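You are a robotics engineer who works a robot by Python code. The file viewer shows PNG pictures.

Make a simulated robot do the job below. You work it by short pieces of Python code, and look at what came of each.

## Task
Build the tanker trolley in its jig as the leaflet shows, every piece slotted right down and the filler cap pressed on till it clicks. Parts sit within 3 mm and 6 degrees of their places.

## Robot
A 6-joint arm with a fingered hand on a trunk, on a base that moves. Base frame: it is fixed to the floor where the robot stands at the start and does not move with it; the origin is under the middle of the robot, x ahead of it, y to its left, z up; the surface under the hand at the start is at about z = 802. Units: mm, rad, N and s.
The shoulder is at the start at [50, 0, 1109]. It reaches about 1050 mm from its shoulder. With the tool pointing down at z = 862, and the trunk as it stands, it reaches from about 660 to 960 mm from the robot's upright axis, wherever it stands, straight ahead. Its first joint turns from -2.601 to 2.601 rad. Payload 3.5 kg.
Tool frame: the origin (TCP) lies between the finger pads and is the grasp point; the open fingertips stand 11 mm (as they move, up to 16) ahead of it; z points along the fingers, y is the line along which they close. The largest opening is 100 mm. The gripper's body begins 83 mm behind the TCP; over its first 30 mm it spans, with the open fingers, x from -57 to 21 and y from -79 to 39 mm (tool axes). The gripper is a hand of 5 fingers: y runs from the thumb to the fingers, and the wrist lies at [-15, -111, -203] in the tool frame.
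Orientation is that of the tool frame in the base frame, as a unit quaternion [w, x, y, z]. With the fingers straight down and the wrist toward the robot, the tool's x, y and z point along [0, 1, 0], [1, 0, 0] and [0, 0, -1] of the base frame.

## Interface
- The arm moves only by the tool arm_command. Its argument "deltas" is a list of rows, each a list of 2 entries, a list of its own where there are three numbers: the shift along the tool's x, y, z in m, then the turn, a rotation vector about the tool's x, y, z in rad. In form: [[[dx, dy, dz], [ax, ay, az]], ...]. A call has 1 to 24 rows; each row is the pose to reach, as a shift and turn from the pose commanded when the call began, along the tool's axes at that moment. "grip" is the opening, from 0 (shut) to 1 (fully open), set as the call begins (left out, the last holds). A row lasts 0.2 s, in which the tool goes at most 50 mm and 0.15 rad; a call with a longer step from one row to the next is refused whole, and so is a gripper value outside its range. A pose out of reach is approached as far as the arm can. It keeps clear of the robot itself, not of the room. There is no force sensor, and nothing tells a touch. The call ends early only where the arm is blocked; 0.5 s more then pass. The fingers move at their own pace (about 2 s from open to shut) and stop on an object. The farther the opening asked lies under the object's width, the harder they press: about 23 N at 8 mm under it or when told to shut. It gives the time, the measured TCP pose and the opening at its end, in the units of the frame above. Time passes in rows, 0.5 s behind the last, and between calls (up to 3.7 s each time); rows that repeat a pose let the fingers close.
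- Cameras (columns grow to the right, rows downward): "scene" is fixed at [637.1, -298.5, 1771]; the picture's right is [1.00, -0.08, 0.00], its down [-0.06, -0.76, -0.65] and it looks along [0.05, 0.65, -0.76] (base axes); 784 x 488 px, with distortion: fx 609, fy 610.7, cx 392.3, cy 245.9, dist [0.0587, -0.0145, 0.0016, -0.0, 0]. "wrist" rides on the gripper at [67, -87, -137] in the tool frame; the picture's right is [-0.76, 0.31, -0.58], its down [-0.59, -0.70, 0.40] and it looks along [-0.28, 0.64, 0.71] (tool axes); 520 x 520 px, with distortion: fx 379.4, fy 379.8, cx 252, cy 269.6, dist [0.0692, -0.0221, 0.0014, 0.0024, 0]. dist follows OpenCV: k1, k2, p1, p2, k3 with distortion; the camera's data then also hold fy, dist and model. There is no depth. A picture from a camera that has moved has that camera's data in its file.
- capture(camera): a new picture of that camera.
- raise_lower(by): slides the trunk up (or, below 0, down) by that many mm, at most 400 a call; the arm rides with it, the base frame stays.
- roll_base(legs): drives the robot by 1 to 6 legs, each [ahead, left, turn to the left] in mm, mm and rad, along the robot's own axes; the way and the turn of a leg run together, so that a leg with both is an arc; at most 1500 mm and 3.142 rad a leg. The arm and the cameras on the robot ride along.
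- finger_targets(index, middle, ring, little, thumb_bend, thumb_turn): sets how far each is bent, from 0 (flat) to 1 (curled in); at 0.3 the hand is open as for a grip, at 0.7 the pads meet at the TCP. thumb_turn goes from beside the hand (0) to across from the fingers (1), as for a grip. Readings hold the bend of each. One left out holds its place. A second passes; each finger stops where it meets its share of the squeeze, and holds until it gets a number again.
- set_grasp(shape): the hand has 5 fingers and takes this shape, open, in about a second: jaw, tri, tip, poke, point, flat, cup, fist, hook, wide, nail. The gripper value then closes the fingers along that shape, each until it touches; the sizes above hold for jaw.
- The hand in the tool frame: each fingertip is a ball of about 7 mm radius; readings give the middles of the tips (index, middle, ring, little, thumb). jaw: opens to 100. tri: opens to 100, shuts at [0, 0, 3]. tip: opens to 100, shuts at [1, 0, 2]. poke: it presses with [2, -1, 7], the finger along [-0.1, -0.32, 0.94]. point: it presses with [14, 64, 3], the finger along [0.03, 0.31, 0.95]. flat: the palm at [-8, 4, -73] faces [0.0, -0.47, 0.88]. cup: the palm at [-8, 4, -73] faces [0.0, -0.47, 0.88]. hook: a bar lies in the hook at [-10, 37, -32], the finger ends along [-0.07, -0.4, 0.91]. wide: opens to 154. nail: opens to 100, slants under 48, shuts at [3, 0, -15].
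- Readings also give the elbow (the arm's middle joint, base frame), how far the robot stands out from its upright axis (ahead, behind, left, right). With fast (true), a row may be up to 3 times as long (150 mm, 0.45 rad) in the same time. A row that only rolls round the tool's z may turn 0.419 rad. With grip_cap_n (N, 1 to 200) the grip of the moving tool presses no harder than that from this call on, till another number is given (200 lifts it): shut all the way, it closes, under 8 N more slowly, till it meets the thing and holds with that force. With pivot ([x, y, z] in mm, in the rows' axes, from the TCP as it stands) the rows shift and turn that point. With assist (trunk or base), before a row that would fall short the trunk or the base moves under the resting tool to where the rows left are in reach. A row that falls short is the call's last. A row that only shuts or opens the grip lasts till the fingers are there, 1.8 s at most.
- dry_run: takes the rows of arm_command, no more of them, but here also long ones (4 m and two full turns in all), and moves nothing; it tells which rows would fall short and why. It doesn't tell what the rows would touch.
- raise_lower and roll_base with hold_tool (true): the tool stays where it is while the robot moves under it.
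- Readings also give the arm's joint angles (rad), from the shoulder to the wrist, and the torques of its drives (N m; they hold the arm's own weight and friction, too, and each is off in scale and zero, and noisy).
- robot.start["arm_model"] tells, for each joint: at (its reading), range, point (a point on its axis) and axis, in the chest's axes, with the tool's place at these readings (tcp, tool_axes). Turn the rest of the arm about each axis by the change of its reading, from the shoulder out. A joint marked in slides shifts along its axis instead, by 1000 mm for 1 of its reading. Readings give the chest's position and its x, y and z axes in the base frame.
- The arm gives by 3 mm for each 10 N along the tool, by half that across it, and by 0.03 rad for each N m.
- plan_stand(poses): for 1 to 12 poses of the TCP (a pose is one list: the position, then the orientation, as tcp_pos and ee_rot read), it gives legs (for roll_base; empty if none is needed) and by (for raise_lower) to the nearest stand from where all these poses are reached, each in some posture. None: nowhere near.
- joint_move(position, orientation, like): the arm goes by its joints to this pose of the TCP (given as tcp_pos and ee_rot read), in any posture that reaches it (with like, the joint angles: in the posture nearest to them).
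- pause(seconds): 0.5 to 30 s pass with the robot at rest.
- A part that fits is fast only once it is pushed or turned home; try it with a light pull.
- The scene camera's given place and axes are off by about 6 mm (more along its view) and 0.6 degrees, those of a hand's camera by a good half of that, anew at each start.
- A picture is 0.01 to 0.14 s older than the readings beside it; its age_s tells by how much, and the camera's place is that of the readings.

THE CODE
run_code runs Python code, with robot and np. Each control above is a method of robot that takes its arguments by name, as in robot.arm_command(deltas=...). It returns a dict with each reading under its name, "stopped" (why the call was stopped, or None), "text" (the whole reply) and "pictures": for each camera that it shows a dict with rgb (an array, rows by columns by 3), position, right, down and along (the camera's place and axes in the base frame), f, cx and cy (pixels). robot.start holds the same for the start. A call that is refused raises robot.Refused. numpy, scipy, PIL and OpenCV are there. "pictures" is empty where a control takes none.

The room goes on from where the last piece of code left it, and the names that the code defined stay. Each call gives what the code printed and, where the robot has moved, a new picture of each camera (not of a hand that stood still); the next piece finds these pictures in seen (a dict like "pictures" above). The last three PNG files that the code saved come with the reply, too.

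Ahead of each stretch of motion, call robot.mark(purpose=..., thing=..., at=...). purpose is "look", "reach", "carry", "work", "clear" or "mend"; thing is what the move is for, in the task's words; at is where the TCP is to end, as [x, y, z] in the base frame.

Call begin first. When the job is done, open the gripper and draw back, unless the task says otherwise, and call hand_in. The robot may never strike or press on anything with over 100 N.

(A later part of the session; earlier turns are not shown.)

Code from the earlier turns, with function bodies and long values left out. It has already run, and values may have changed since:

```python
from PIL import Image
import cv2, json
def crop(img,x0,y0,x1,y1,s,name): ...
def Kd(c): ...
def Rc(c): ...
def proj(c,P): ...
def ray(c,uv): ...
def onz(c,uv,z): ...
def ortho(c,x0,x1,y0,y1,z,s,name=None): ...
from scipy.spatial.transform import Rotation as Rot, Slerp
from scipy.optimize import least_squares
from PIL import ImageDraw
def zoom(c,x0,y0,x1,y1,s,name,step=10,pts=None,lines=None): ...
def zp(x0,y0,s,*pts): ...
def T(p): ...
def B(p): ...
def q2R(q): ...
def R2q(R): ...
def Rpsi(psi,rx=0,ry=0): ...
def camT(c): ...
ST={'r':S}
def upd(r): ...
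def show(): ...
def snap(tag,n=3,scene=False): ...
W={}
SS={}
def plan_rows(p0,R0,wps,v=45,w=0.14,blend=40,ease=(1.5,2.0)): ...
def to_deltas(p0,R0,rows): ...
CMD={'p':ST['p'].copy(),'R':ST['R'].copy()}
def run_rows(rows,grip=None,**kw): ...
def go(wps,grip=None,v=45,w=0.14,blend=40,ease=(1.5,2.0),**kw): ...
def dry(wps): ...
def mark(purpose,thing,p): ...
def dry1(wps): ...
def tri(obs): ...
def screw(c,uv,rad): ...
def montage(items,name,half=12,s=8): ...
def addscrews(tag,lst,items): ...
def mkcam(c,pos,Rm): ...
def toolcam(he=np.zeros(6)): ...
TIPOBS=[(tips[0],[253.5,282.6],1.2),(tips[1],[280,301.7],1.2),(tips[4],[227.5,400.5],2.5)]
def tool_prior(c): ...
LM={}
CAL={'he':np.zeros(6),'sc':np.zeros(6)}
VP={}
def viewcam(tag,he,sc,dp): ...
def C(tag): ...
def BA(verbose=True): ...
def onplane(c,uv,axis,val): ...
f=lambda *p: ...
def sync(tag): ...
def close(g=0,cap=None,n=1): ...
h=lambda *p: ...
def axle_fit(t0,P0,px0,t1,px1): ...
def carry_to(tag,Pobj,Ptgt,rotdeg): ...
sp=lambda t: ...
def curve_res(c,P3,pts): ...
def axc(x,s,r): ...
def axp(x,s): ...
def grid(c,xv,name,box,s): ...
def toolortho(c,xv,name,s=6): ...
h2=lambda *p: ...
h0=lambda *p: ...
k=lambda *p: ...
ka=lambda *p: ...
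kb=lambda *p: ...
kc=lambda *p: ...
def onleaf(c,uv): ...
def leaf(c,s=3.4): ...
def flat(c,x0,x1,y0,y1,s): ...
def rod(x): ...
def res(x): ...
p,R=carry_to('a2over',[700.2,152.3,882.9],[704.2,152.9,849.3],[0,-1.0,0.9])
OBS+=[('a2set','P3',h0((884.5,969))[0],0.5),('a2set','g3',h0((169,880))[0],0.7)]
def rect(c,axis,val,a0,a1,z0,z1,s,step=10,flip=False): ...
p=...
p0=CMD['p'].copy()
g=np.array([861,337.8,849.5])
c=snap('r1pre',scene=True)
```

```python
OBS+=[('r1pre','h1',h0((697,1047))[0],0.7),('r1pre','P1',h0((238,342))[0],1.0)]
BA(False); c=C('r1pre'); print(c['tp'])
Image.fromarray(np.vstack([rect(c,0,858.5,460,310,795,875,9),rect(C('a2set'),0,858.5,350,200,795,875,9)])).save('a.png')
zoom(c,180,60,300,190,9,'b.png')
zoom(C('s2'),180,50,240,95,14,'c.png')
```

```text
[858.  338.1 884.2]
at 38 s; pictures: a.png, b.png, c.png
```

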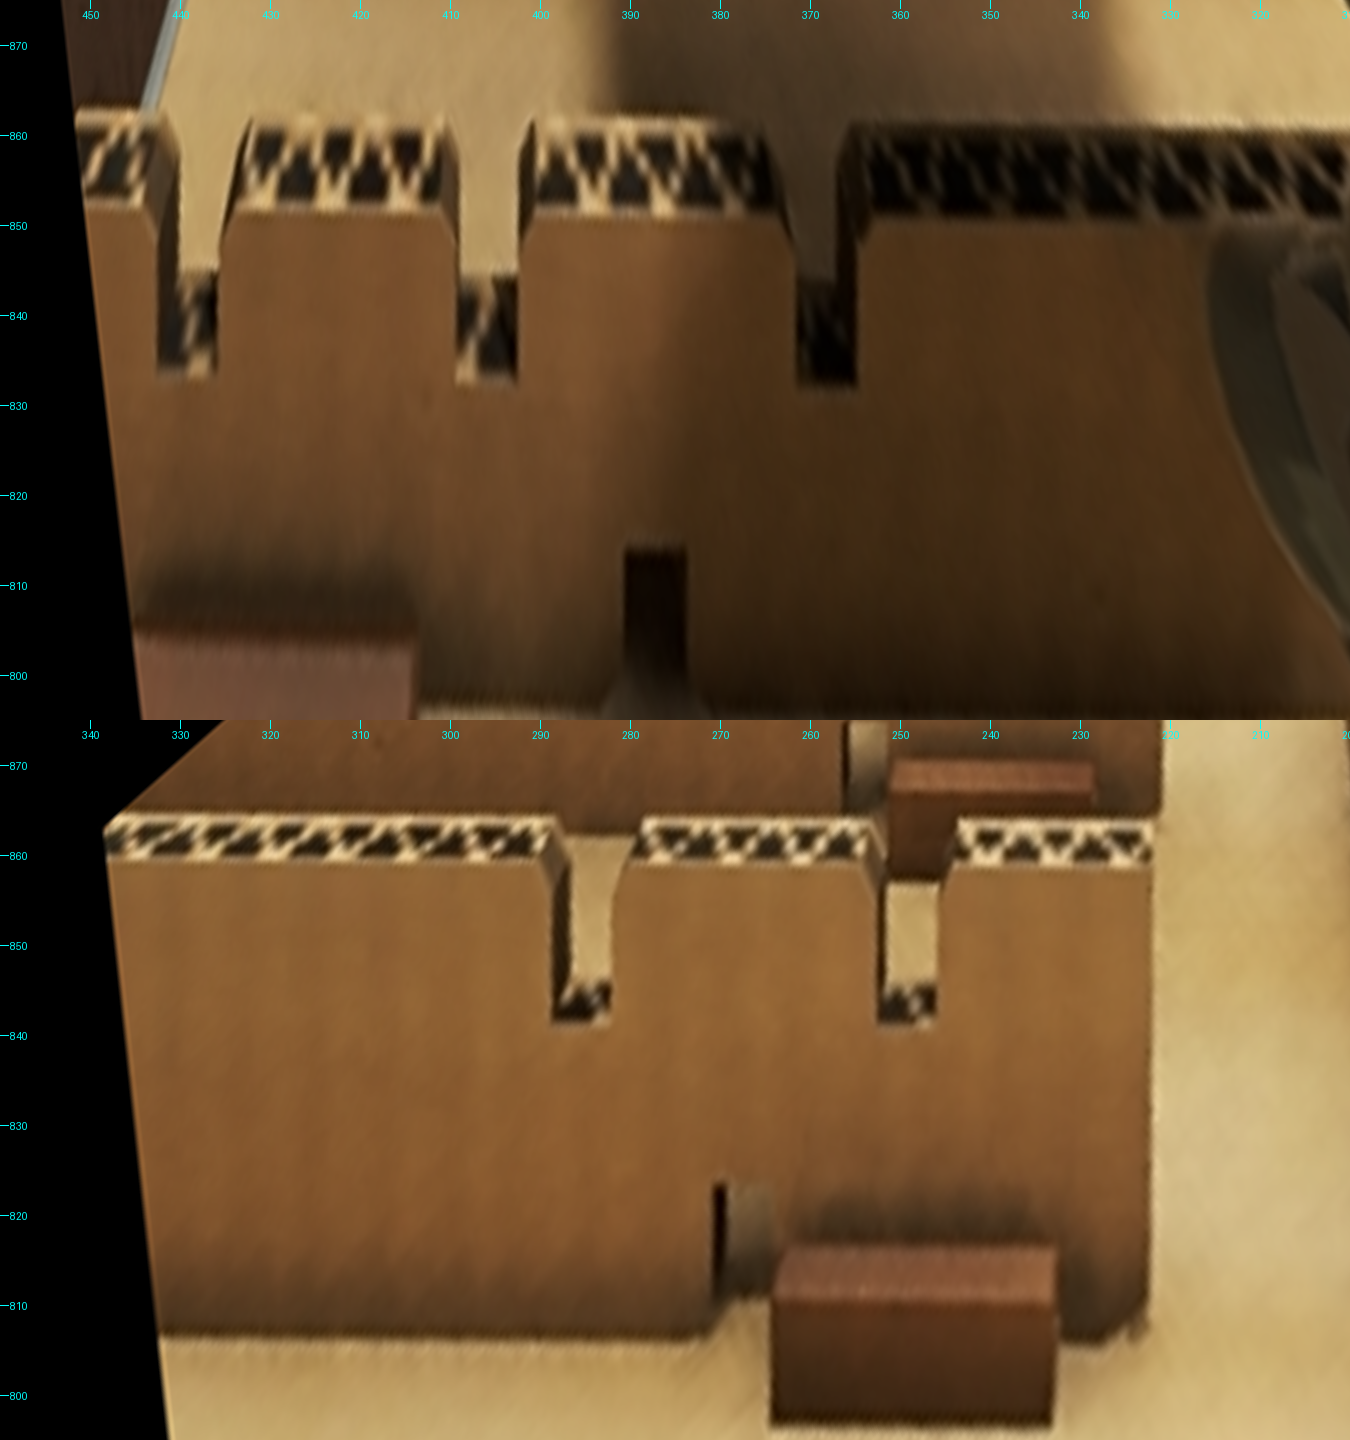

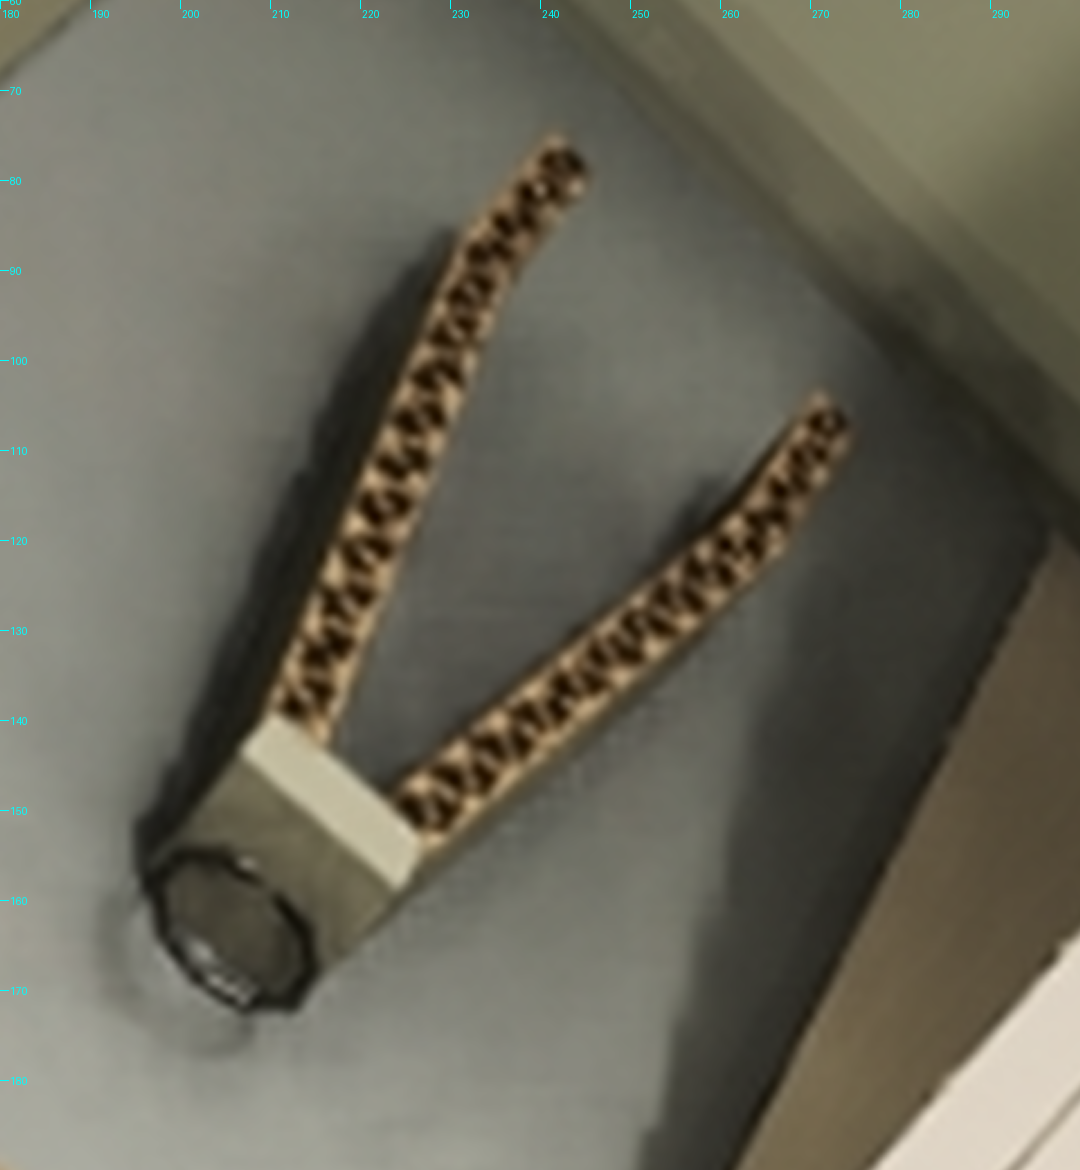

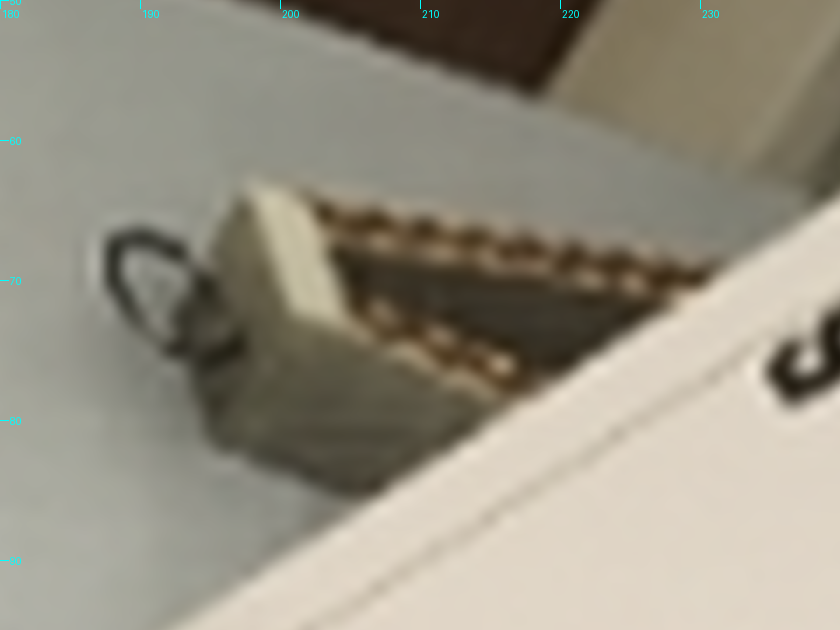

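```python
OBS=[o for o in OBS if o[0]!='r1pre']
def unrect(c,axis,val,a0,a1,z1,s,pts,yoff=0):
    P=np.zeros((len(pts),3)); pts=np.array(pts,float)
    P[:,axis]=val; P[:,1-axis]=a0+np.sign(a1-a0)*pts[:,0]/s; P[:,2]=z1-(pts[:,1]-yoff)/s
    return proj(c,P)
PART={}; POBS=[]; PPRI={}
def ppts(x,Q): return np.atleast_2d(np.array(Q,float))@Rot.from_rotvec(x[3:]).as_matrix().T+x[:3]
def BA(verbose=True,free=None):
    "free: list of view tags / part names to fit alone, everything else held"
    alltags=sorted(({o[0] for o in OBS}|{o[0] for o in POBS})-{'scene'}); alltags=[t for t in alltags if not t.startswith('S:')]
    tags=alltags if free is None else [t for t in free if t in W]
    names=sorted({o[1] for o in OBS}) if free is None else []
    pn=sorted({o[1] for o in POBS}) if free is None else [t for t in free if t in PART]
    for n in names:
        if n not in LM:
            ob=[(C(o[0]),o[2]) for o in OBS if o[1]==n]
            LM[n]=tri(ob)[0] if len(ob)>1 and n[0] not in 'JPA' else onz(ob[0][0],[ob[0][1]],807)[0]
    g=12 if free is None else 0
    x0=np.concatenate(([CAL['he'],CAL['sc']] if g else [])+[VP.get(t,np.zeros(6)) for t in tags]+[PART[n] for n in pn]+[LM[n] for n in names])
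    use=lambda o: free is None or o[0] in tags or o[1] in pn
    vt=sorted({o[0] for o in OBS+POBS if use(o)})
    by={t:[o for o in OBS if o[0]==t and use(o)] for t in vt}; pby={t:[o for o in POBS if o[0]==t and use(o)] for t in vt}
    def un(x):
        i=g; vp=dict(VP); pp=dict(PART); L=dict(LM)
        for t in tags: vp[t]=x[i:i+6]; i+=6
        for n in pn: pp[n]=x[i:i+6]; i+=6
        for n in names: L[n]=x[i:i+3]; i+=3
        return (x[:6] if g else CAL['he']),(x[6:12] if g else CAL['sc']),vp,pp,L
    def res(x,rep=0):
        he,sc,vp,pp,L=un(x); out=[]
        for t in vt:
            c=viewcam('scene' if t.startswith('S:') else t,he,sc,vp.get(t,np.zeros(6))); os_=by[t]
            if os_:
                e=proj(c,[L[o[1]] for o in os_])-np.array([o[2] for o in os_])
                if rep and np.abs(e).max()>rep: print(t,{o[1]:np.round(a,1).tolist() for o,a in zip(os_,e) if np.abs(a).max()>rep})
                out.append((e/np.array([o[3] for o in os_])[:,None]).ravel())
            for o in pby[t]:
                P=ppts(pp[o[1]],o[2])
                e=(proj(c,P)-o[3]).ravel() if len(o)==5 else curve_res(c,P,o[3])
                if rep and (free is not None or np.abs(e).max()>rep): print(t,o[1],np.round(e,1).tolist())
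                out.append(e/o[4])
        if g:
            tc=toolcam(he)
            for P,uv,s in TIPOBS: out.append((proj(tc,P)[0]-uv)/s)
            out+= [he[:3]/2.5,he[3:]/0.005,sc[:3]/6,sc[3:]/0.01]
            for gg in 'JPA':
                z=np.array([L[n][2] for n in names if n[0]==gg and len(n)==2]); out+=[(z-z.mean())/0.1,[(z.mean()-806)/5]]
        for t in tags: sg=W[t].get('sig',(0.7,0.0015)); out+=[vp[t][:3]/sg[0],vp[t][3:]/sg[1]]
        for n in pn: out.append((pp[n]-PPRI[n][0])/PPRI[n][1])
        return np.concatenate(out)
    s=least_squares(res,x0,x_scale='jac',loss='soft_l1',f_scale=2.0)
    he,sc,vp,pp,L=un(s.x); CAL['he'],CAL['sc']=he.copy(),sc.copy(); VP.update(vp); LM.update(L); PART.update(pp)
    if verbose:
        res(s.x,0.8); sd=np.sqrt(np.diag(np.linalg.inv(s.jac.T@s.jac)))
        print('cost',round(s.cost,1))
        if g:
            print('he',he[:3],np.round(np.degrees(he[3:]),2).tolist(),'sc',sc[:3],np.round(np.degrees(sc[3:]),2).tolist())
            print({n:np.round(L[n],1).tolist() for n in names})
        print('views',{t:np.round(vp[t][:3],1).tolist() for t in tags})
        for i,n in enumerate(pn):
            j=g+6*len(tags)+6*i; print(n,pp[n][:3],np.round(np.degrees(pp[n][3:]),2).tolist(),'sd',sd[j:j+3],np.round(np.degrees(sd[j+3:j+6]),2).tolist())
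def newpart(n,pos,rot=(0,0,0),sp_=(20,20,20),sr=(5,5,5)):
    PART[n]=np.r_[pos,np.radians(rot)].astype(float); PPRI[n]=(PART[n].copy(),np.r_[sp_,np.radians(sr)].astype(float))
    POBS[:]=[o for o in POBS if o[1]!=n]
HT=2.6  # half thickness
def RP(*az): return np.array([[-HT,a,z] for a,z in az])
newpart('r1rack',[861,327.8,806.5],sp_=(20,20,0.7),sr=(0.2,2,1))
c=C('r1pre')
POBS.append(('r1pre','r1rack',RP((113.25,35),(106.75,35),(81.25,35),(74.75,35),(45.25,35),(38.75,35),(63.25,17),(56.75,17)),
   unrect(c,0,858.5,460,310,875,9,[(157,377),(217,377),(456,385),(517,385),(796,388),(857,388),(624,547),(686,547)]),0.5))
POBS.append(('r1pre','r1rack',RP((-105,52)),h0((838,1034)),0.8))
POBS.append(('a2set','r1rack',RP((-38.75,35),(-45.25,35),(-74.75,35),(-81.25,35),(-56.75,17),(-105,52)),
   unrect(C('a2set'),0,858.5,350,200,875,9,[(551,1025),(610,1025),(877,1025),(936,1025),(713,1183),(1151,868)],720),0.5))
VP['r1pre']=np.zeros(6)
BA()
print(C('r1pre')['tp'])
```

```text
cost 15.0
he [-1.9  1.3  6.1] [0.33, 0.16, 0.22] sc [-5.8 -1.1 -4.3] [-0.05, 0.36, -0.15]
{'A0': [626.7, 55.6, 806.8], 'A1': [780.7, 55.2, 806.8], 'A2': [779.5, -163.8, 806.8], 'A3': [625.8, -162.6, 806.8], 'J0': [625.3, 445.5, 809.7], 'J1': [784.8, 444.6, 809.7], 'J2': [784.0, 101.0, 809.7], 'J3': [623.9, 101.8, 809.7], 'P0': [828.1, 449.0, 807.2], 'P1': [961.6, 448.5, 807.2], 'P2': [960.0, -39.5, 807.2], 'P3': [826.2, -39.3, 807.2], 'c1': [633.8, 243.3, 809.1], 'c2': [651.8, 243.2, 809.5], 'g1': [659.2, 195.4, 809.5], 'g2': [677.8, 195.3, 809.9], 'g3': [730.8, 194.9, 809.7], 'h1': [850.2, 232.7, 805.2], 'h2': [848.2, 261.9, 807.8], 'h3': [842.1, 172.2, 806.7], 'po1': [685.4, 404.7, 809.5]}
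views {'a1grip': [0.1, -0.0, -0.1], 'a1mend': [0.1, 0.4, 0.1], 'a1open': [-0.2, 0.2, 0.0], 'a1over': [0.2, -0.3, 0.0], 'a1pre': [-0.0, 0.1, -0.2], 'a1set': [-0.2, -0.2, 0.0], 'a2grip': [-0.4, -0.3, -0.1], 'a2over': [-0.2, 0.1, -0.1], 'a2pre': [0.1, -0.0, 0.0], 'a2set': [0.2, -0.5, -0.1], 'r1pre': [-0.2, 0.4, -0.0], 's1': [0.0, 0.2, -0.1], 's2': [0.8, -0.1, 0.3]}
r1rack [860.  327.4 806.5] [-0.09, -0.8, -0.15] sd [0.7 0.6 0.6] [0.16, 0.53, 0.17]
[860.6 337.6 885.3]
at 38 s; pictures: none, as the robot has not moved
```

```python
sync('r1pre')
g=np.array([860,337.4,849.5])
mark('reach','first side rail',g)
r=go([(g,Rpsi(0),20)])
r=close(0,16); show()
c=snap('r1grip')
zoom(c,0,100,520,520,2.2,'a.png',step=20)
```

```text
err p [-1.1 -0.1 -0.2] rot(deg, table axes) [0.22, 0.29, 0.15]
err p [-1.  -0.1 -0.1] rot(deg, table axes) [0.22, 0.29, 0.15]
tcp [859.  337.3 849.4] psi 0.15 zaxis [-0.0051, 0.0038, -1.0] grip 8.6 tri stopped None t 40.5
  q [-0.475, 1.408, 0.0, 0.216, -0.363, -0.852, 0.637] tq [1.26, 12.78, 1.08, -3.43, -0.4, 0.55, -0.22] base [79.2, 38.5, 0.341] chest [79.9, 38.8, 1166.2]
  tips [[8.8, 14.2, 3.8], [-7.3, 7.6, 3.4], [-23.8, -16.5, -41.6], [-32.8, -15.1, -48.8], [0.8, -13.7, 3.3]] bend [0.64, 0.69, 0.94, 0.96, 0.66, 1.0]
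at 40 s; pictures: scene, wrist, a.png
```

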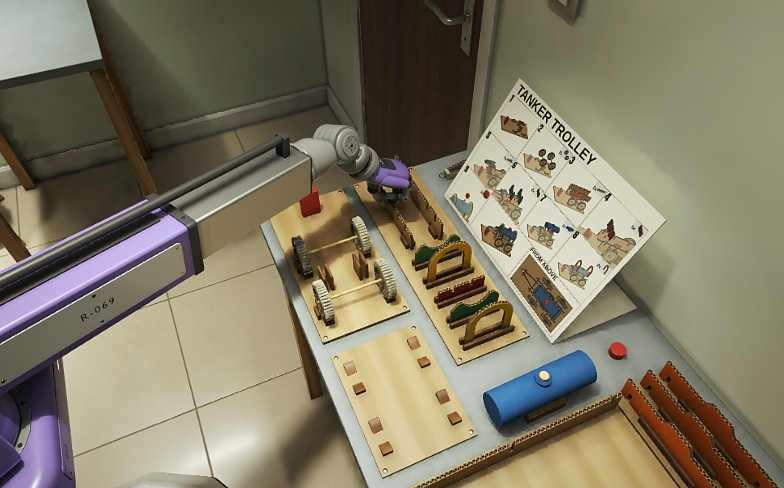

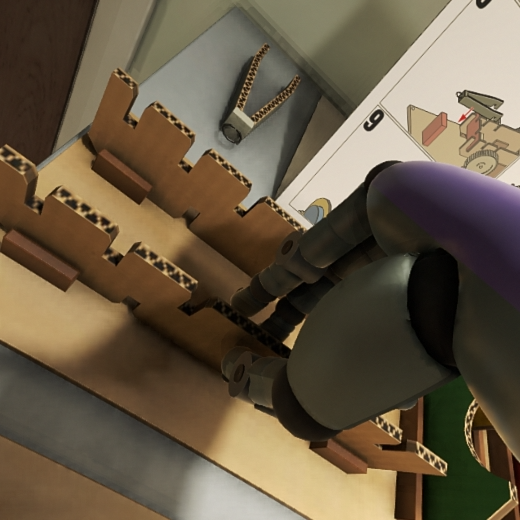

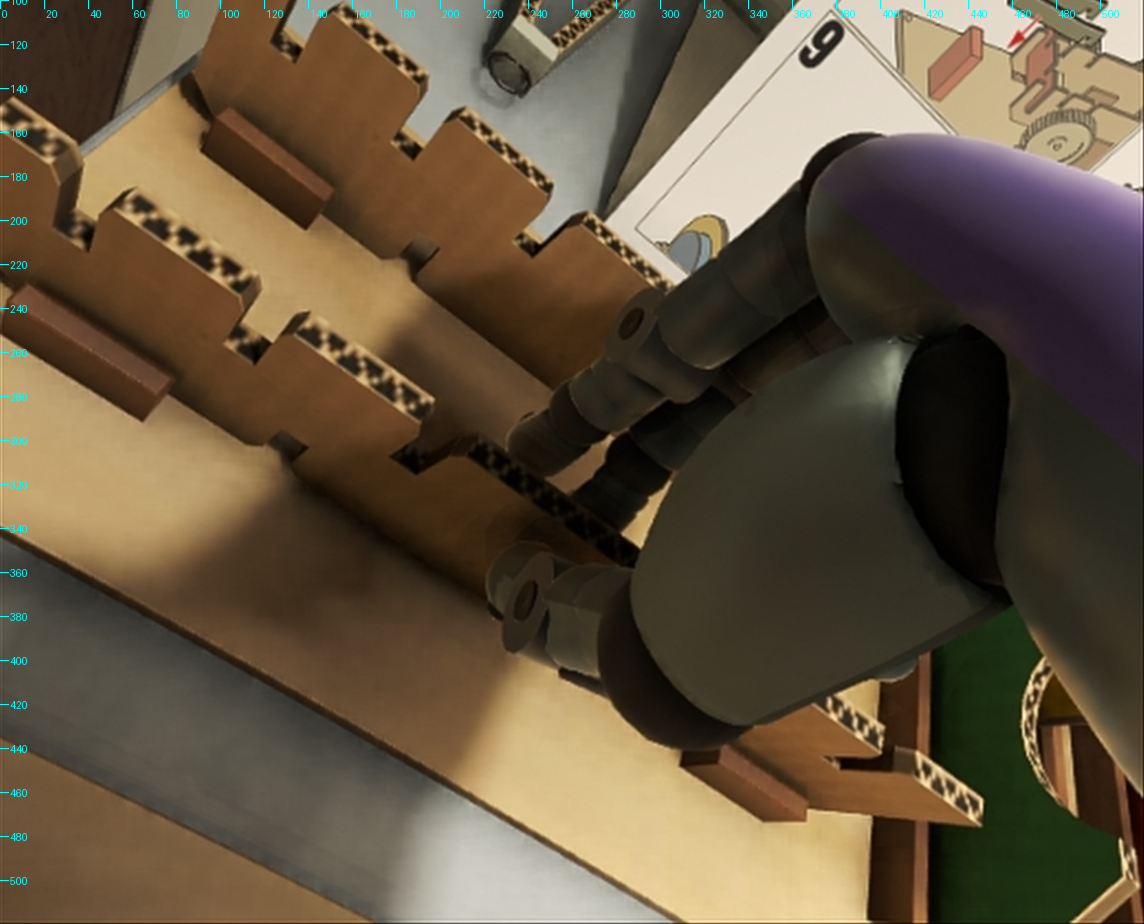

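```python
c=snap('r1grip2')
zoom(c,0,100,520,520,2.2,'b.png',step=20)
p=np.array([740.6,222.9,907])
wps=[(g+[0,0,25],Rpsi(0),15),(g+[-10,-10,95],Rpsi(0),35),(p+[0,0,38],Rpsi(-0.2),40),(p,Rpsi(-0.2),22)]
print(dry1(wps))
mark('carry','first side rail',p)
r=go(wps,blend=25); show()
c=snap('r1over',scene=True)
zoom(c,0,0,520,520,2.2,'a.png',step=20)
zoom(SS['r1over'],280,170,440,330,6,'c.png')
```

```text
every row is in reach
err p [-0.4  0.1 -0.1] rot(deg, table axes) [-0.07, 0.09, -0.22]
tcp [740.2 223.  906.9] psi -0.42 zaxis [-0.0016, -0.0011, -1.0] grip 0.0 tri stopped None t 43.4
  q [-0.387, 1.466, 0.0, 0.052, -0.302, -0.883, 0.517] tq [0.99, 9.97, 1.05, -2.23, -0.38, 0.63, -0.25] base [79.2, 38.5, 0.341] chest [79.7, 38.4, 1166.2]
  tips [[9.4, 0.6, 0.6], [-11.7, -1.1, 1.4], [-22.6, -19.5, -52.8], [-32.1, -17.2, -62.1], [-0.1, -2.0, 0.9]] bend [0.72, 0.74, 1.0, 1.0, 0.73, 1.0]
at 43 s; pictures: scene, wrist, b.png, a.png, c.png
```

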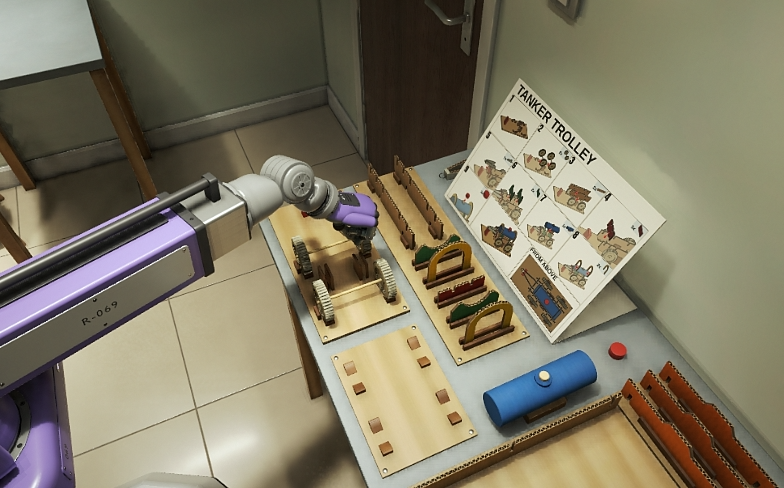

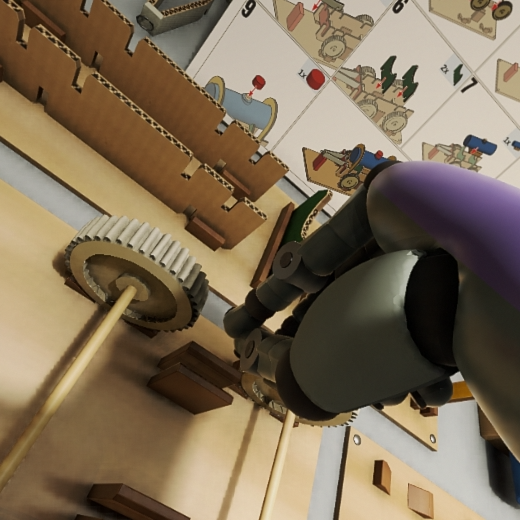

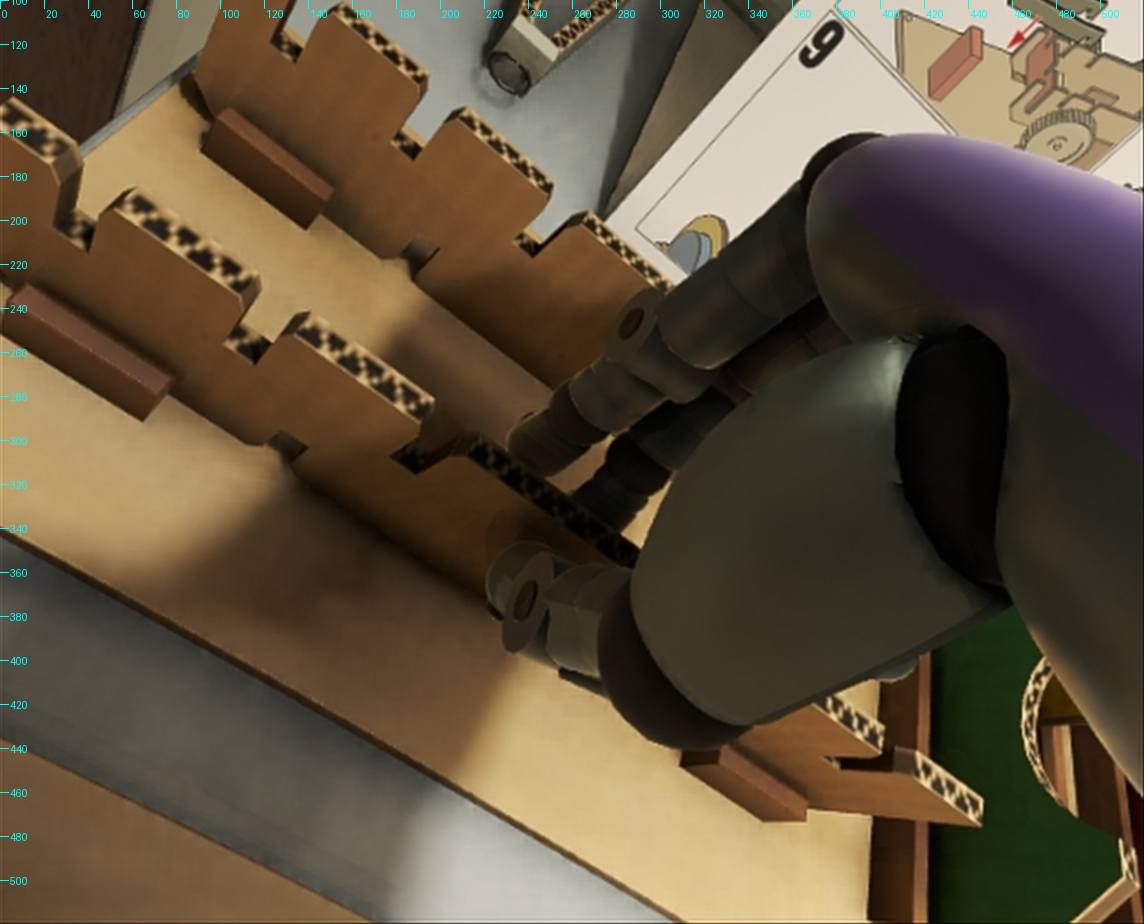

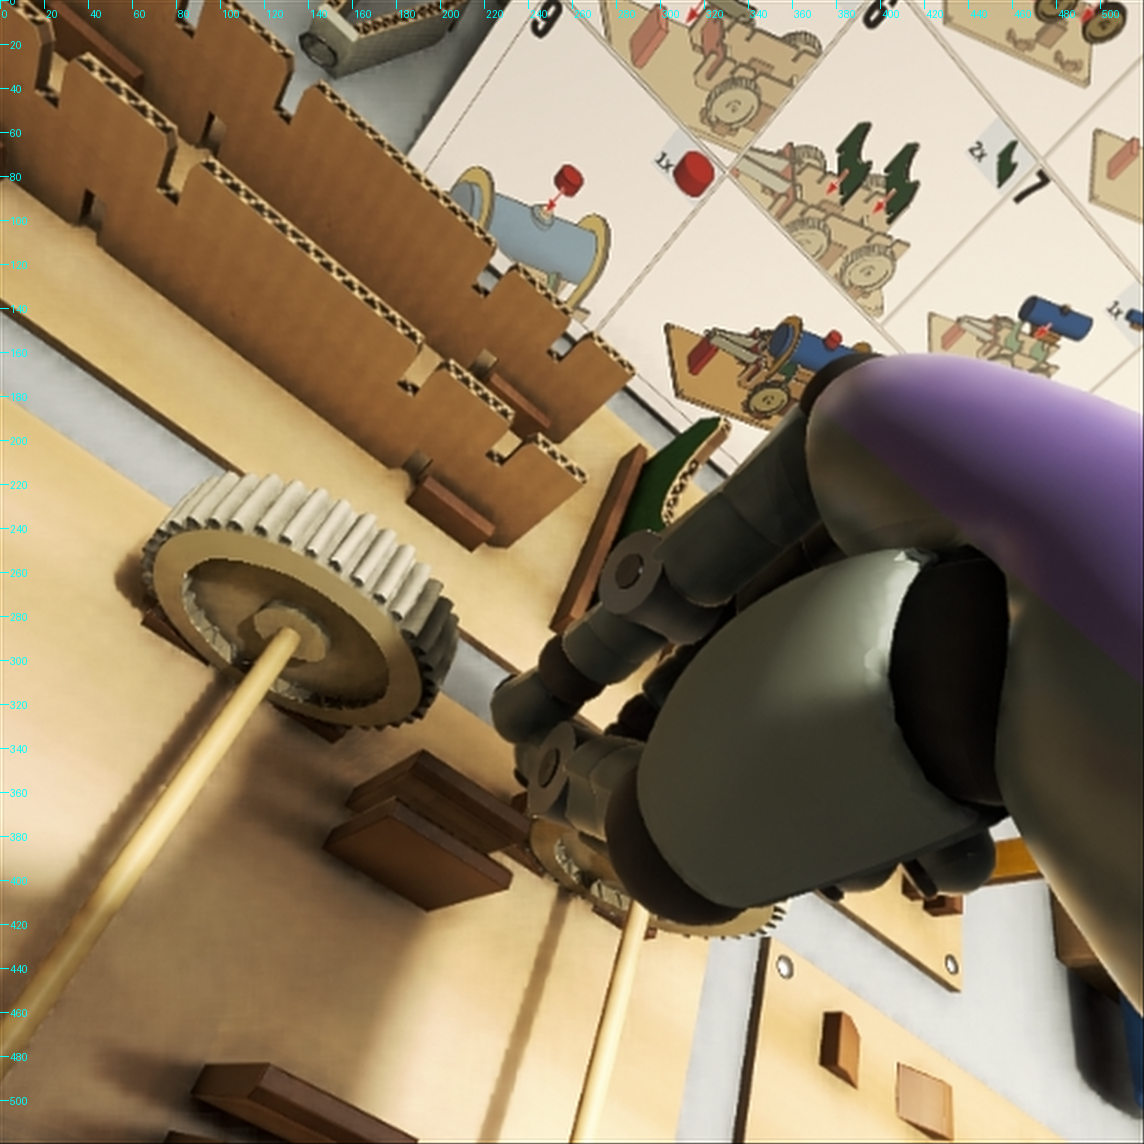

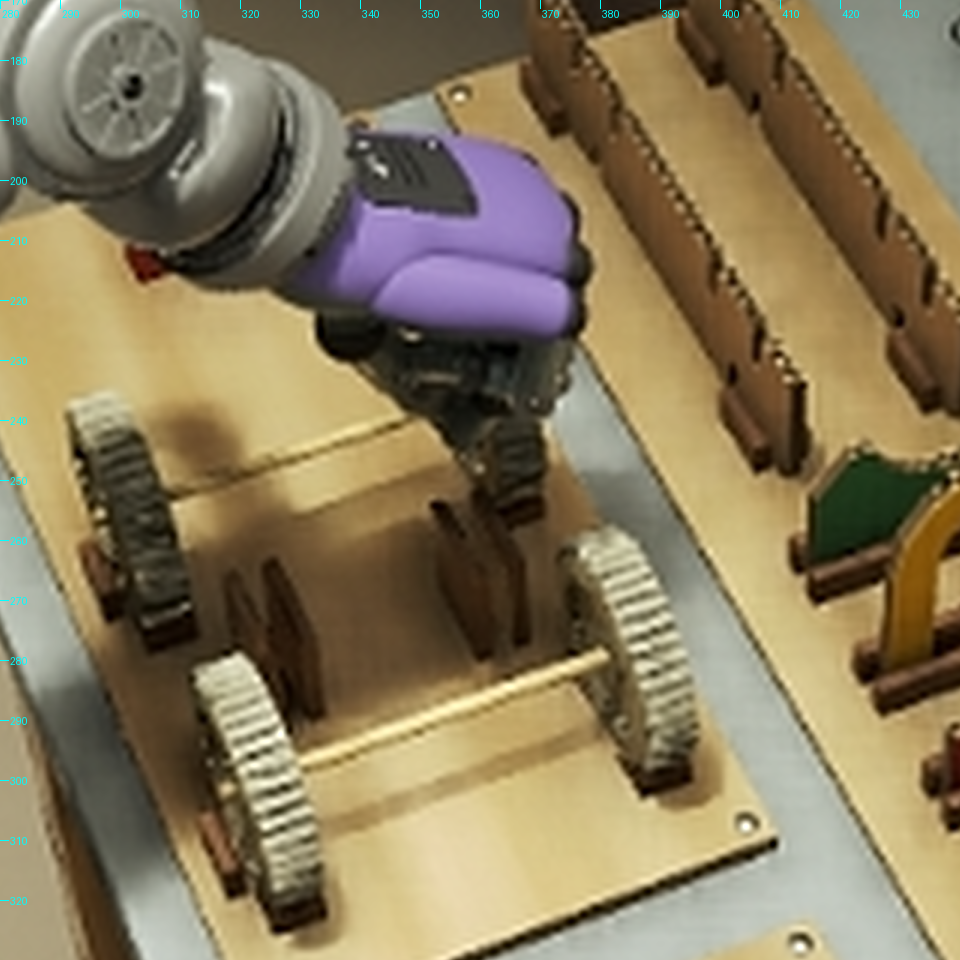

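```python
OBS+=[('r1over','A1',h0((784.5,966.5))[0],0.4),('r1over','P3',h0((951.5,964))[0],0.5),('r1over','g3',h0((427,912))[0],0.7),('r1over','h1',h0((473,551))[0],0.7),('r1over','h2',h0((406,500))[0],0.7)]
BA(free=['r1over']); c=C('r1over')
Image.fromarray(np.vstack([rect(c,0,857.5,440,210,795,875,6.5),rect(c,0,923,440,210,795,875,6.5)])).save('a.png')
zoom(c,0,200,260,520,4,'b.png')
```

```text
r1over {'h1': [-1.2, 0.1], 'h2': [0.2, 1.1]}
cost 4.1
views {'r1over': [-0.2, -0.4, -0.7]}
at 43 s; pictures: a.png, b.png
```

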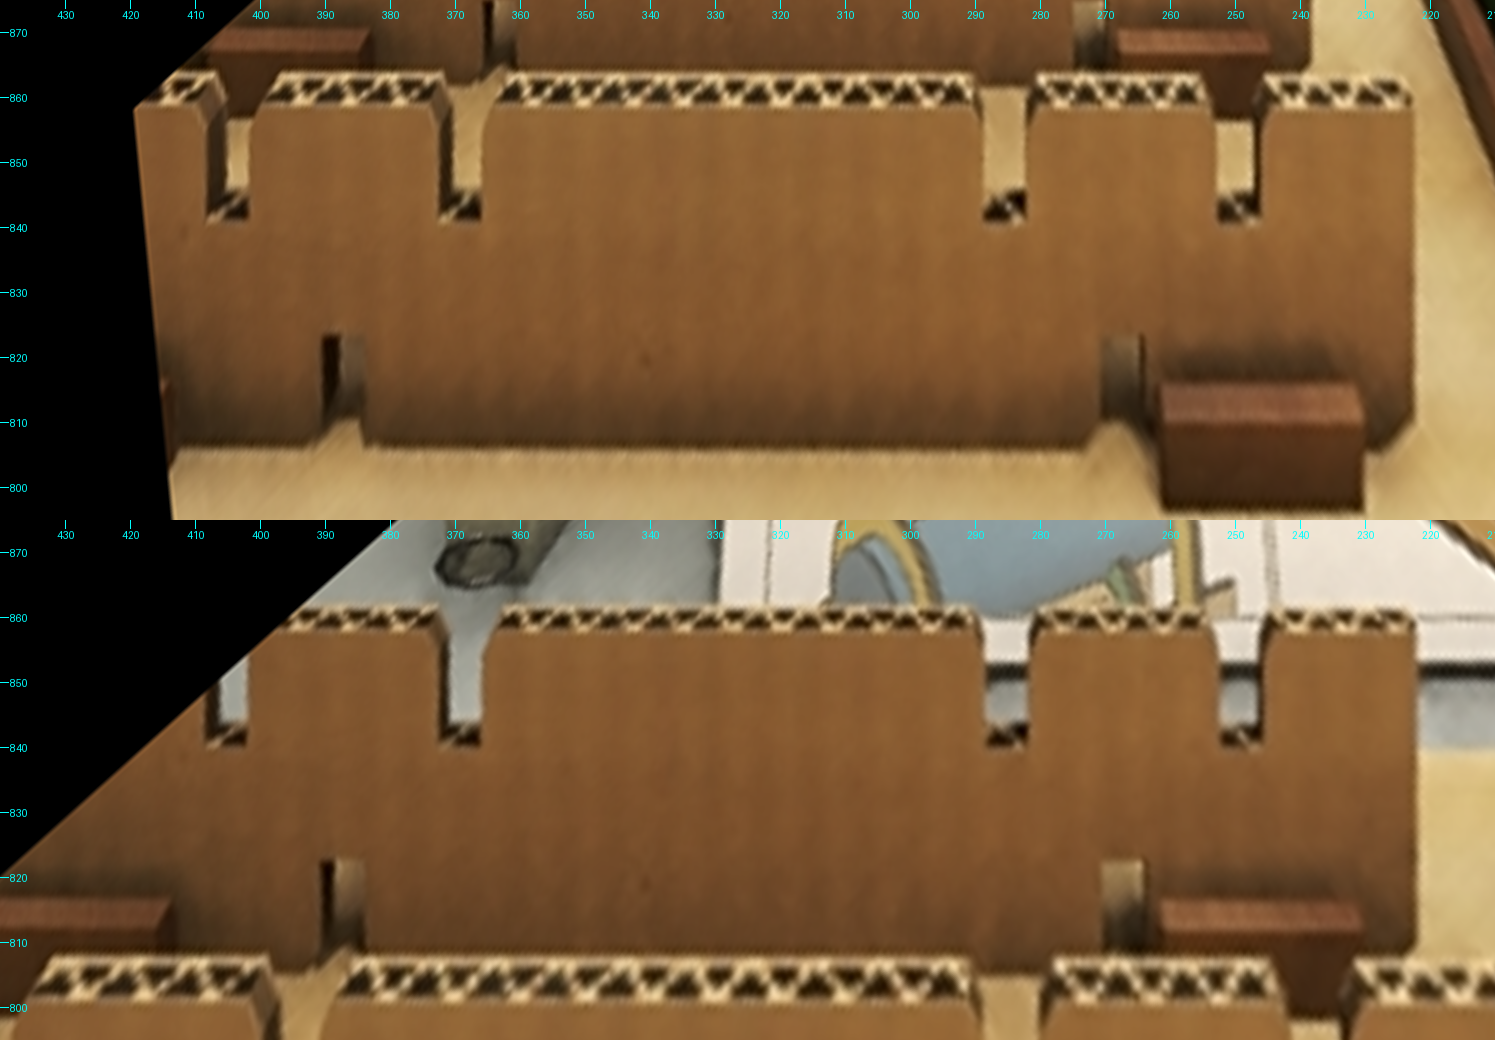

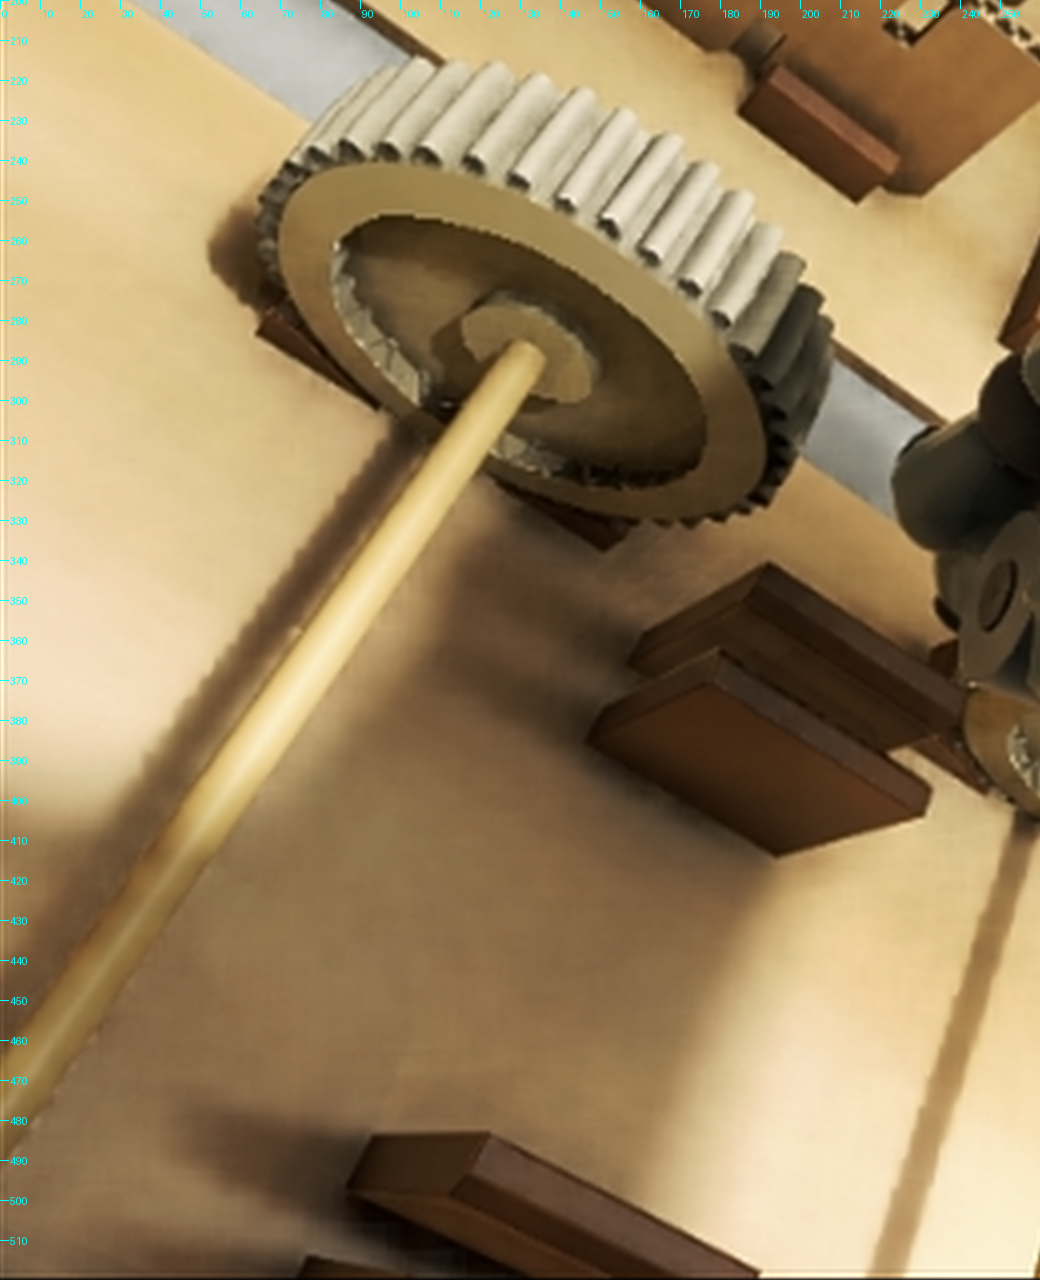

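```python
kk=lambda *p: zp(0,200,4,*p)
OBS+=[('r1over','g4',kk((587,740))[0],0.6),('a2set','g4',h0((17,787))[0],0.7),('a2over','g4',h0((1,802))[0],0.8)]
LM['g4']=np.array([730.8,231,809.7])
POBS.append(('r1over','r1rack',RP((81.25,35),(74.75,35),(45.25,35),(38.75,35),(-38.75,35),(-45.25,35),(-74.75,35),(-81.25,35),(63.25,17),(-63.25,17)),
   unrect(C('r1over'),0,857.5,440,210,875,6.5,[(207,221),(249,221),(439,221),(481,221),(983,221),(1026,221),(1217,221),(1260,221),(323,335),(1145,335)]),0.5))
newpart('r2rack',[926,327.3,806.5],sp_=(20,20,0.7),sr=(0.2,2,1))
POBS.append(('r1over','r2rack',RP((81.25,35),(74.75,35),(45.25,35),(38.75,35),(-38.75,35),(-45.25,35),(-74.75,35),(-81.25,35),(63.25,17),(-63.25,17)),
   unrect(C('r1over'),0,923,440,210,875,6.5,[(205,746),(247,746),(439,746),(481,746),(986,747),(1028,747),(1220,747),(1262,747),(322,860),(1146,861)],520),0.6))
POBS.append(('r1pre','r2rack',RP((113.25,35),(106.75,35),(81.25,35),(74.75,35),(45.25,35),(38.75,35)),h0((221,362),(242,378),(327,444),(349,461),(440,529),(461,545)),0.7))
BA()
sync('r1over')
g=np.array([860,337.4,846])
mark('mend','first side rail',g)
r=go([(np.array([790,270,925]),Rpsi(0)),(g+[-3,-3,55],Rpsi(0)),(g+[0,0,30],Rpsi(0),30),(g,Rpsi(0),18)],grip=0.26,blend=20); show()
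r=close(0,16,n=6); show()
c=snap('r1grip')
zoom(c,0,100,520,520,2.2,'a.png',step=20)
```

```text
a2set {'g4': [-0.4, 0.9]}
r1pre r2rack [-0.8, -0.5, 0.2, 0.3, 0.6, 0.5, 0.0, 0.1, -0.6, 0.7, -1.6, -0.0]
cost 27.6
he [-2.   1.2  5.9] [0.33, 0.19, 0.21] sc [-5.7 -0.9 -4.2] [-0.05, 0.36, -0.14]
{'A0': [626.7, 55.5, 807.0], 'A1': [780.6, 55.2, 807.0], 'A2': [779.5, -163.7, 807.0], 'A3': [625.8, -162.6, 807.0], 'J0': [625.2, 445.5, 809.8], 'J1': [784.7, 444.5, 809.8], 'J2': [784.0, 101.0, 809.8], 'J3': [623.9, 101.8, 809.8], 'P0': [827.9, 448.9, 807.3], 'P1': [961.5, 448.4, 807.3], 'P2': [960.0, -39.4, 807.3], 'P3': [826.1, -39.2, 807.3], 'c1': [633.8, 243.2, 809.3], 'c2': [651.8, 243.1, 809.7], 'g1': [659.1, 195.3, 809.7], 'g2': [677.7, 195.2, 810.1], 'g3': [730.8, 195.1, 809.5], 'g4': [731.6, 231.2, 810.3], 'h1': [848.9, 232.8, 807.5], 'h2': [850.1, 262.6, 806.0], 'h3': [842.5, 172.2, 806.4], 'po1': [685.3, 404.6, 809.7]}
views {'a1grip': [0.1, -0.0, -0.0], 'a1mend': [0.1, 0.4, 0.1], 'a1open': [-0.3, 0.2, 0.0], 'a1over': [0.2, -0.3, 0.0], 'a1pre': [0.0, 0.2, -0.2], 'a1set': [-0.2, -0.2, 0.0], 'a2grip': [-0.4, -0.3, -0.1], 'a2over': [-0.2, 0.1, 0.2], 'a2pre': [0.2, -0.1, -0.0], 'a2set': [0.0, -0.4, 0.2], 'r1over': [-0.5, -0.1, -0.2], 'r1pre': [0.3, 0.6, -0.2], 's1': [0.0, 0.1, -0.1], 's2': [0.9, -0.1, 0.3]}
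r1rack [860.4 327.7 806.6] [-0.09, -0.82, -0.12] sd [0.6 0.5 0.5] [0.15, 0.48, 0.15]
r2rack [925.4 327.6 806.3] [0.0, -0.45, -0.27] sd [1.  0.6 0.5] [0.18, 1.35, 0.29]
err p [1.5 1.7 0.6] rot(deg, table axes) [0.41, 0.01, 0.15]
tcp [861.5 339.1 846.6] psi 0.15 zaxis [-0.0002, 0.0072, -1.0] grip 25.9 tri stopped None t 45.5
  q [-0.475, 1.405, 0.0, 0.216, -0.367, -0.843, 0.641] tq [1.92, 12.6, 1.31, -3.24, -0.37, 0.66, -0.25] base [79.2, 38.5, 0.343] chest [80.0, 38.8, 1166.2]
  tips [[9.1, 19.5, 4.4], [-9.4, 19.4, 3.9], [-24.3, -16.0, -40.1], [-33.0, -16.7, -49.0], [-0.1, -20.9, 3.2]] bend [0.6, 0.6, 0.93, 0.96, 0.6, 1.0]
err p [1.4 1.4 0.6] rot(deg, table axes) [0.48, -0.08, 0.31]
tcp [861.4 338.8 846.6] psi 0.31 zaxis [0.0014, 0.0084, -1.0] grip 5.4 tri stopped None t 48.1
  q [-0.475, 1.403, 0.0, 0.216, -0.365, -0.841, 0.637] tq [1.53, 12.89, 0.97, -4.24, -0.38, 0.41, -0.22] base [79.2, 38.5, 0.343] chest [80.0, 38.8, 1166.2]
  tips [[6.4, 8.9, 1.8], [-9.7, 8.2, 3.7], [-23.6, -19.9, -50.8], [-32.1, -18.4, -59.8], [0.2, -7.0, 3.0]] bend [0.7, 0.69, 0.99, 1.0, 0.69, 1.0]
at 48 s; pictures: scene, wrist, a.png
```

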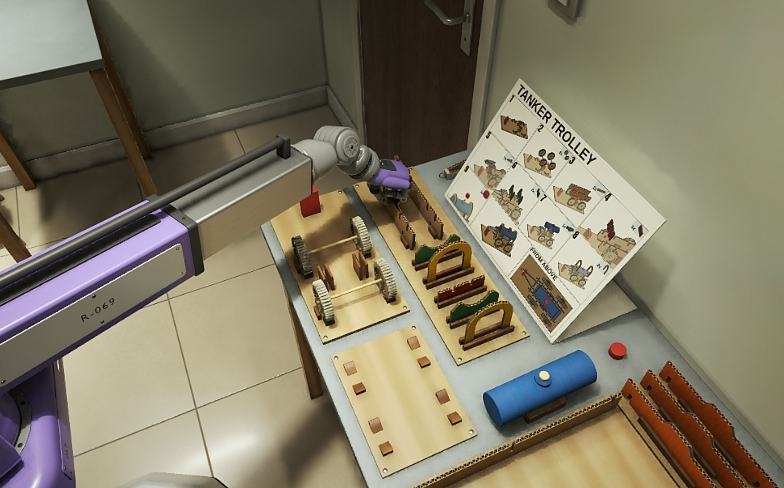

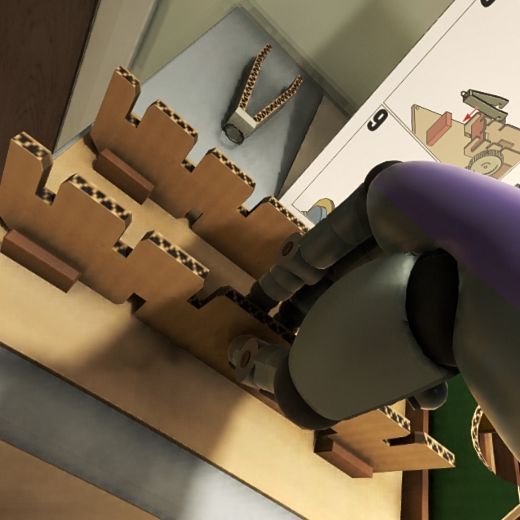

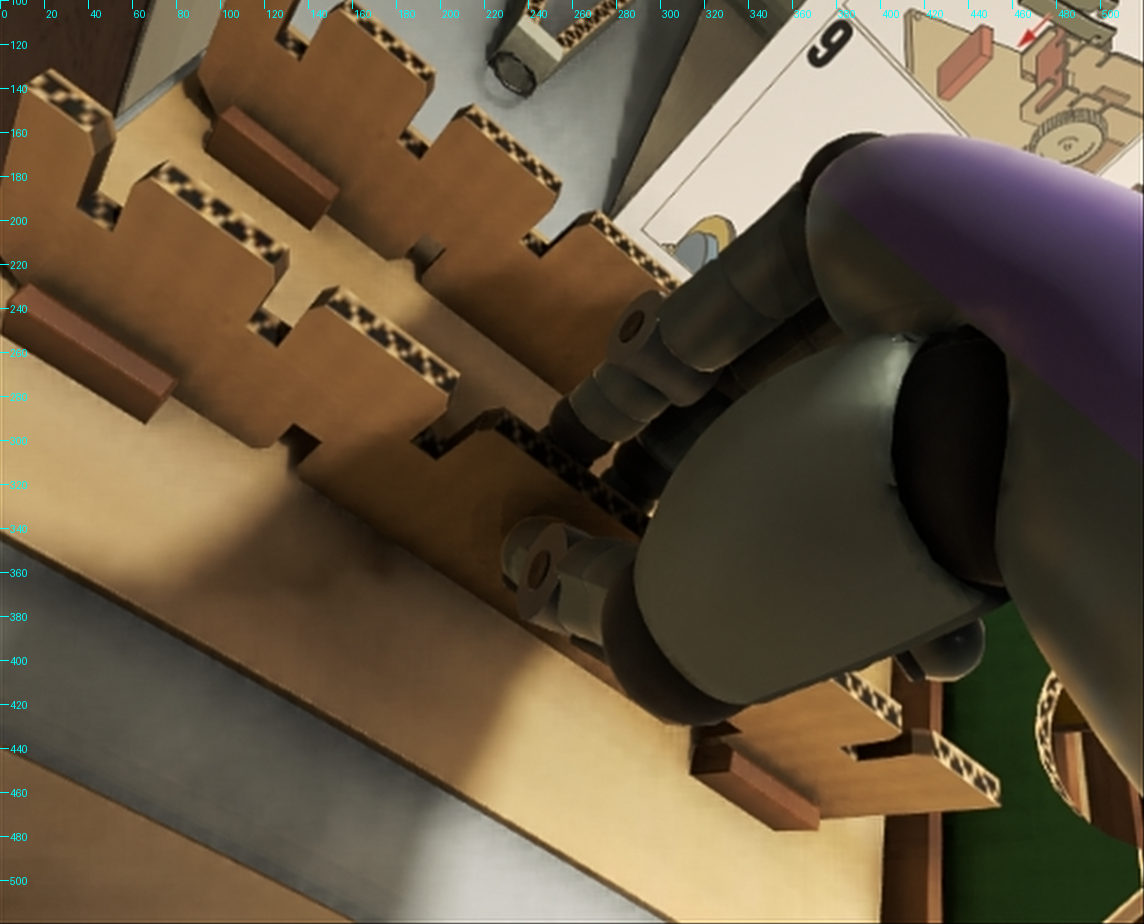

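```python
p=np.array([740.8,222.9,903])
mark('carry','first side rail',p)
r=go([(g+[0,0,14],Rpsi(0),10),(g+[0,0,45],Rpsi(0),25)],blend=10); show()
c=snap('r1lift',n=1)
t=np.array(ST['r']['fingertips']); held=(t[0,1]+t[1,1])/2-t[4,1]>10
print('held',held)
if held:
    r=go([(g+[-15,-15,98],Rpsi(0),35),(p+[0,0,40],Rpsi(-0.2),40),(p,Rpsi(-0.2),22)],blend=25); show()
c=snap('r1over2',scene=True)
zoom(c,0,0,520,520,2.2,'a.png',step=20)
zoom(SS['r1over2'],280,170,440,330,6,'c.png')
```

```text
err p [1.5 1.5 0.1] rot(deg, table axes) [0.48, -0.08, 0.15]
tcp [861.5 338.9 891.1] psi 0.15 zaxis [0.0014, 0.0084, -1.0] grip 6.5 tri stopped None t 49.6
  q [-0.475, 1.47, 0.0, 0.209, -0.347, -0.904, 0.611] tq [1.25, 13.07, 1.07, -2.33, -0.4, 0.63, -0.24] base [79.2, 38.5, 0.341] chest [80.0, 38.8, 1166.2]
  tips [[7.1, 11.5, 3.3], [-12.3, 5.0, 4.0], [-22.8, -19.4, -55.2], [-32.0, -16.8, -62.7], [0.9, -7.0, 1.5]] bend [0.69, 0.71, 1.0, 1.0, 0.69, 1.0]
held True
err p [ 1.  0. -0.] rot(deg, table axes) [0.57, -0.02, 0.35]
tcp [741.8 222.9 903. ] psi 0.15 zaxis [0.0003, 0.01, -1.0] grip 6.6 tri stopped None t 51.9
  q [-0.384, 1.461, 0.0, 0.054, -0.29, -0.867, 0.504] tq [1.18, 10.1, 1.11, -2.29, -0.39, 0.61, -0.24] base [79.2, 38.5, 0.341] chest [79.7, 38.3, 1166.2]
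  tips [[6.5, 10.1, 2.7], [-11.8, 6.0, 3.5], [-22.8, -19.4, -55.2], [-32.0, -16.8, -62.7], [-0.7, -8.3, 1.9]] bend [0.7, 0.71, 1.0, 1.0, 0.69, 1.0]
at 52 s; pictures: scene, wrist, a.png, c.png
```

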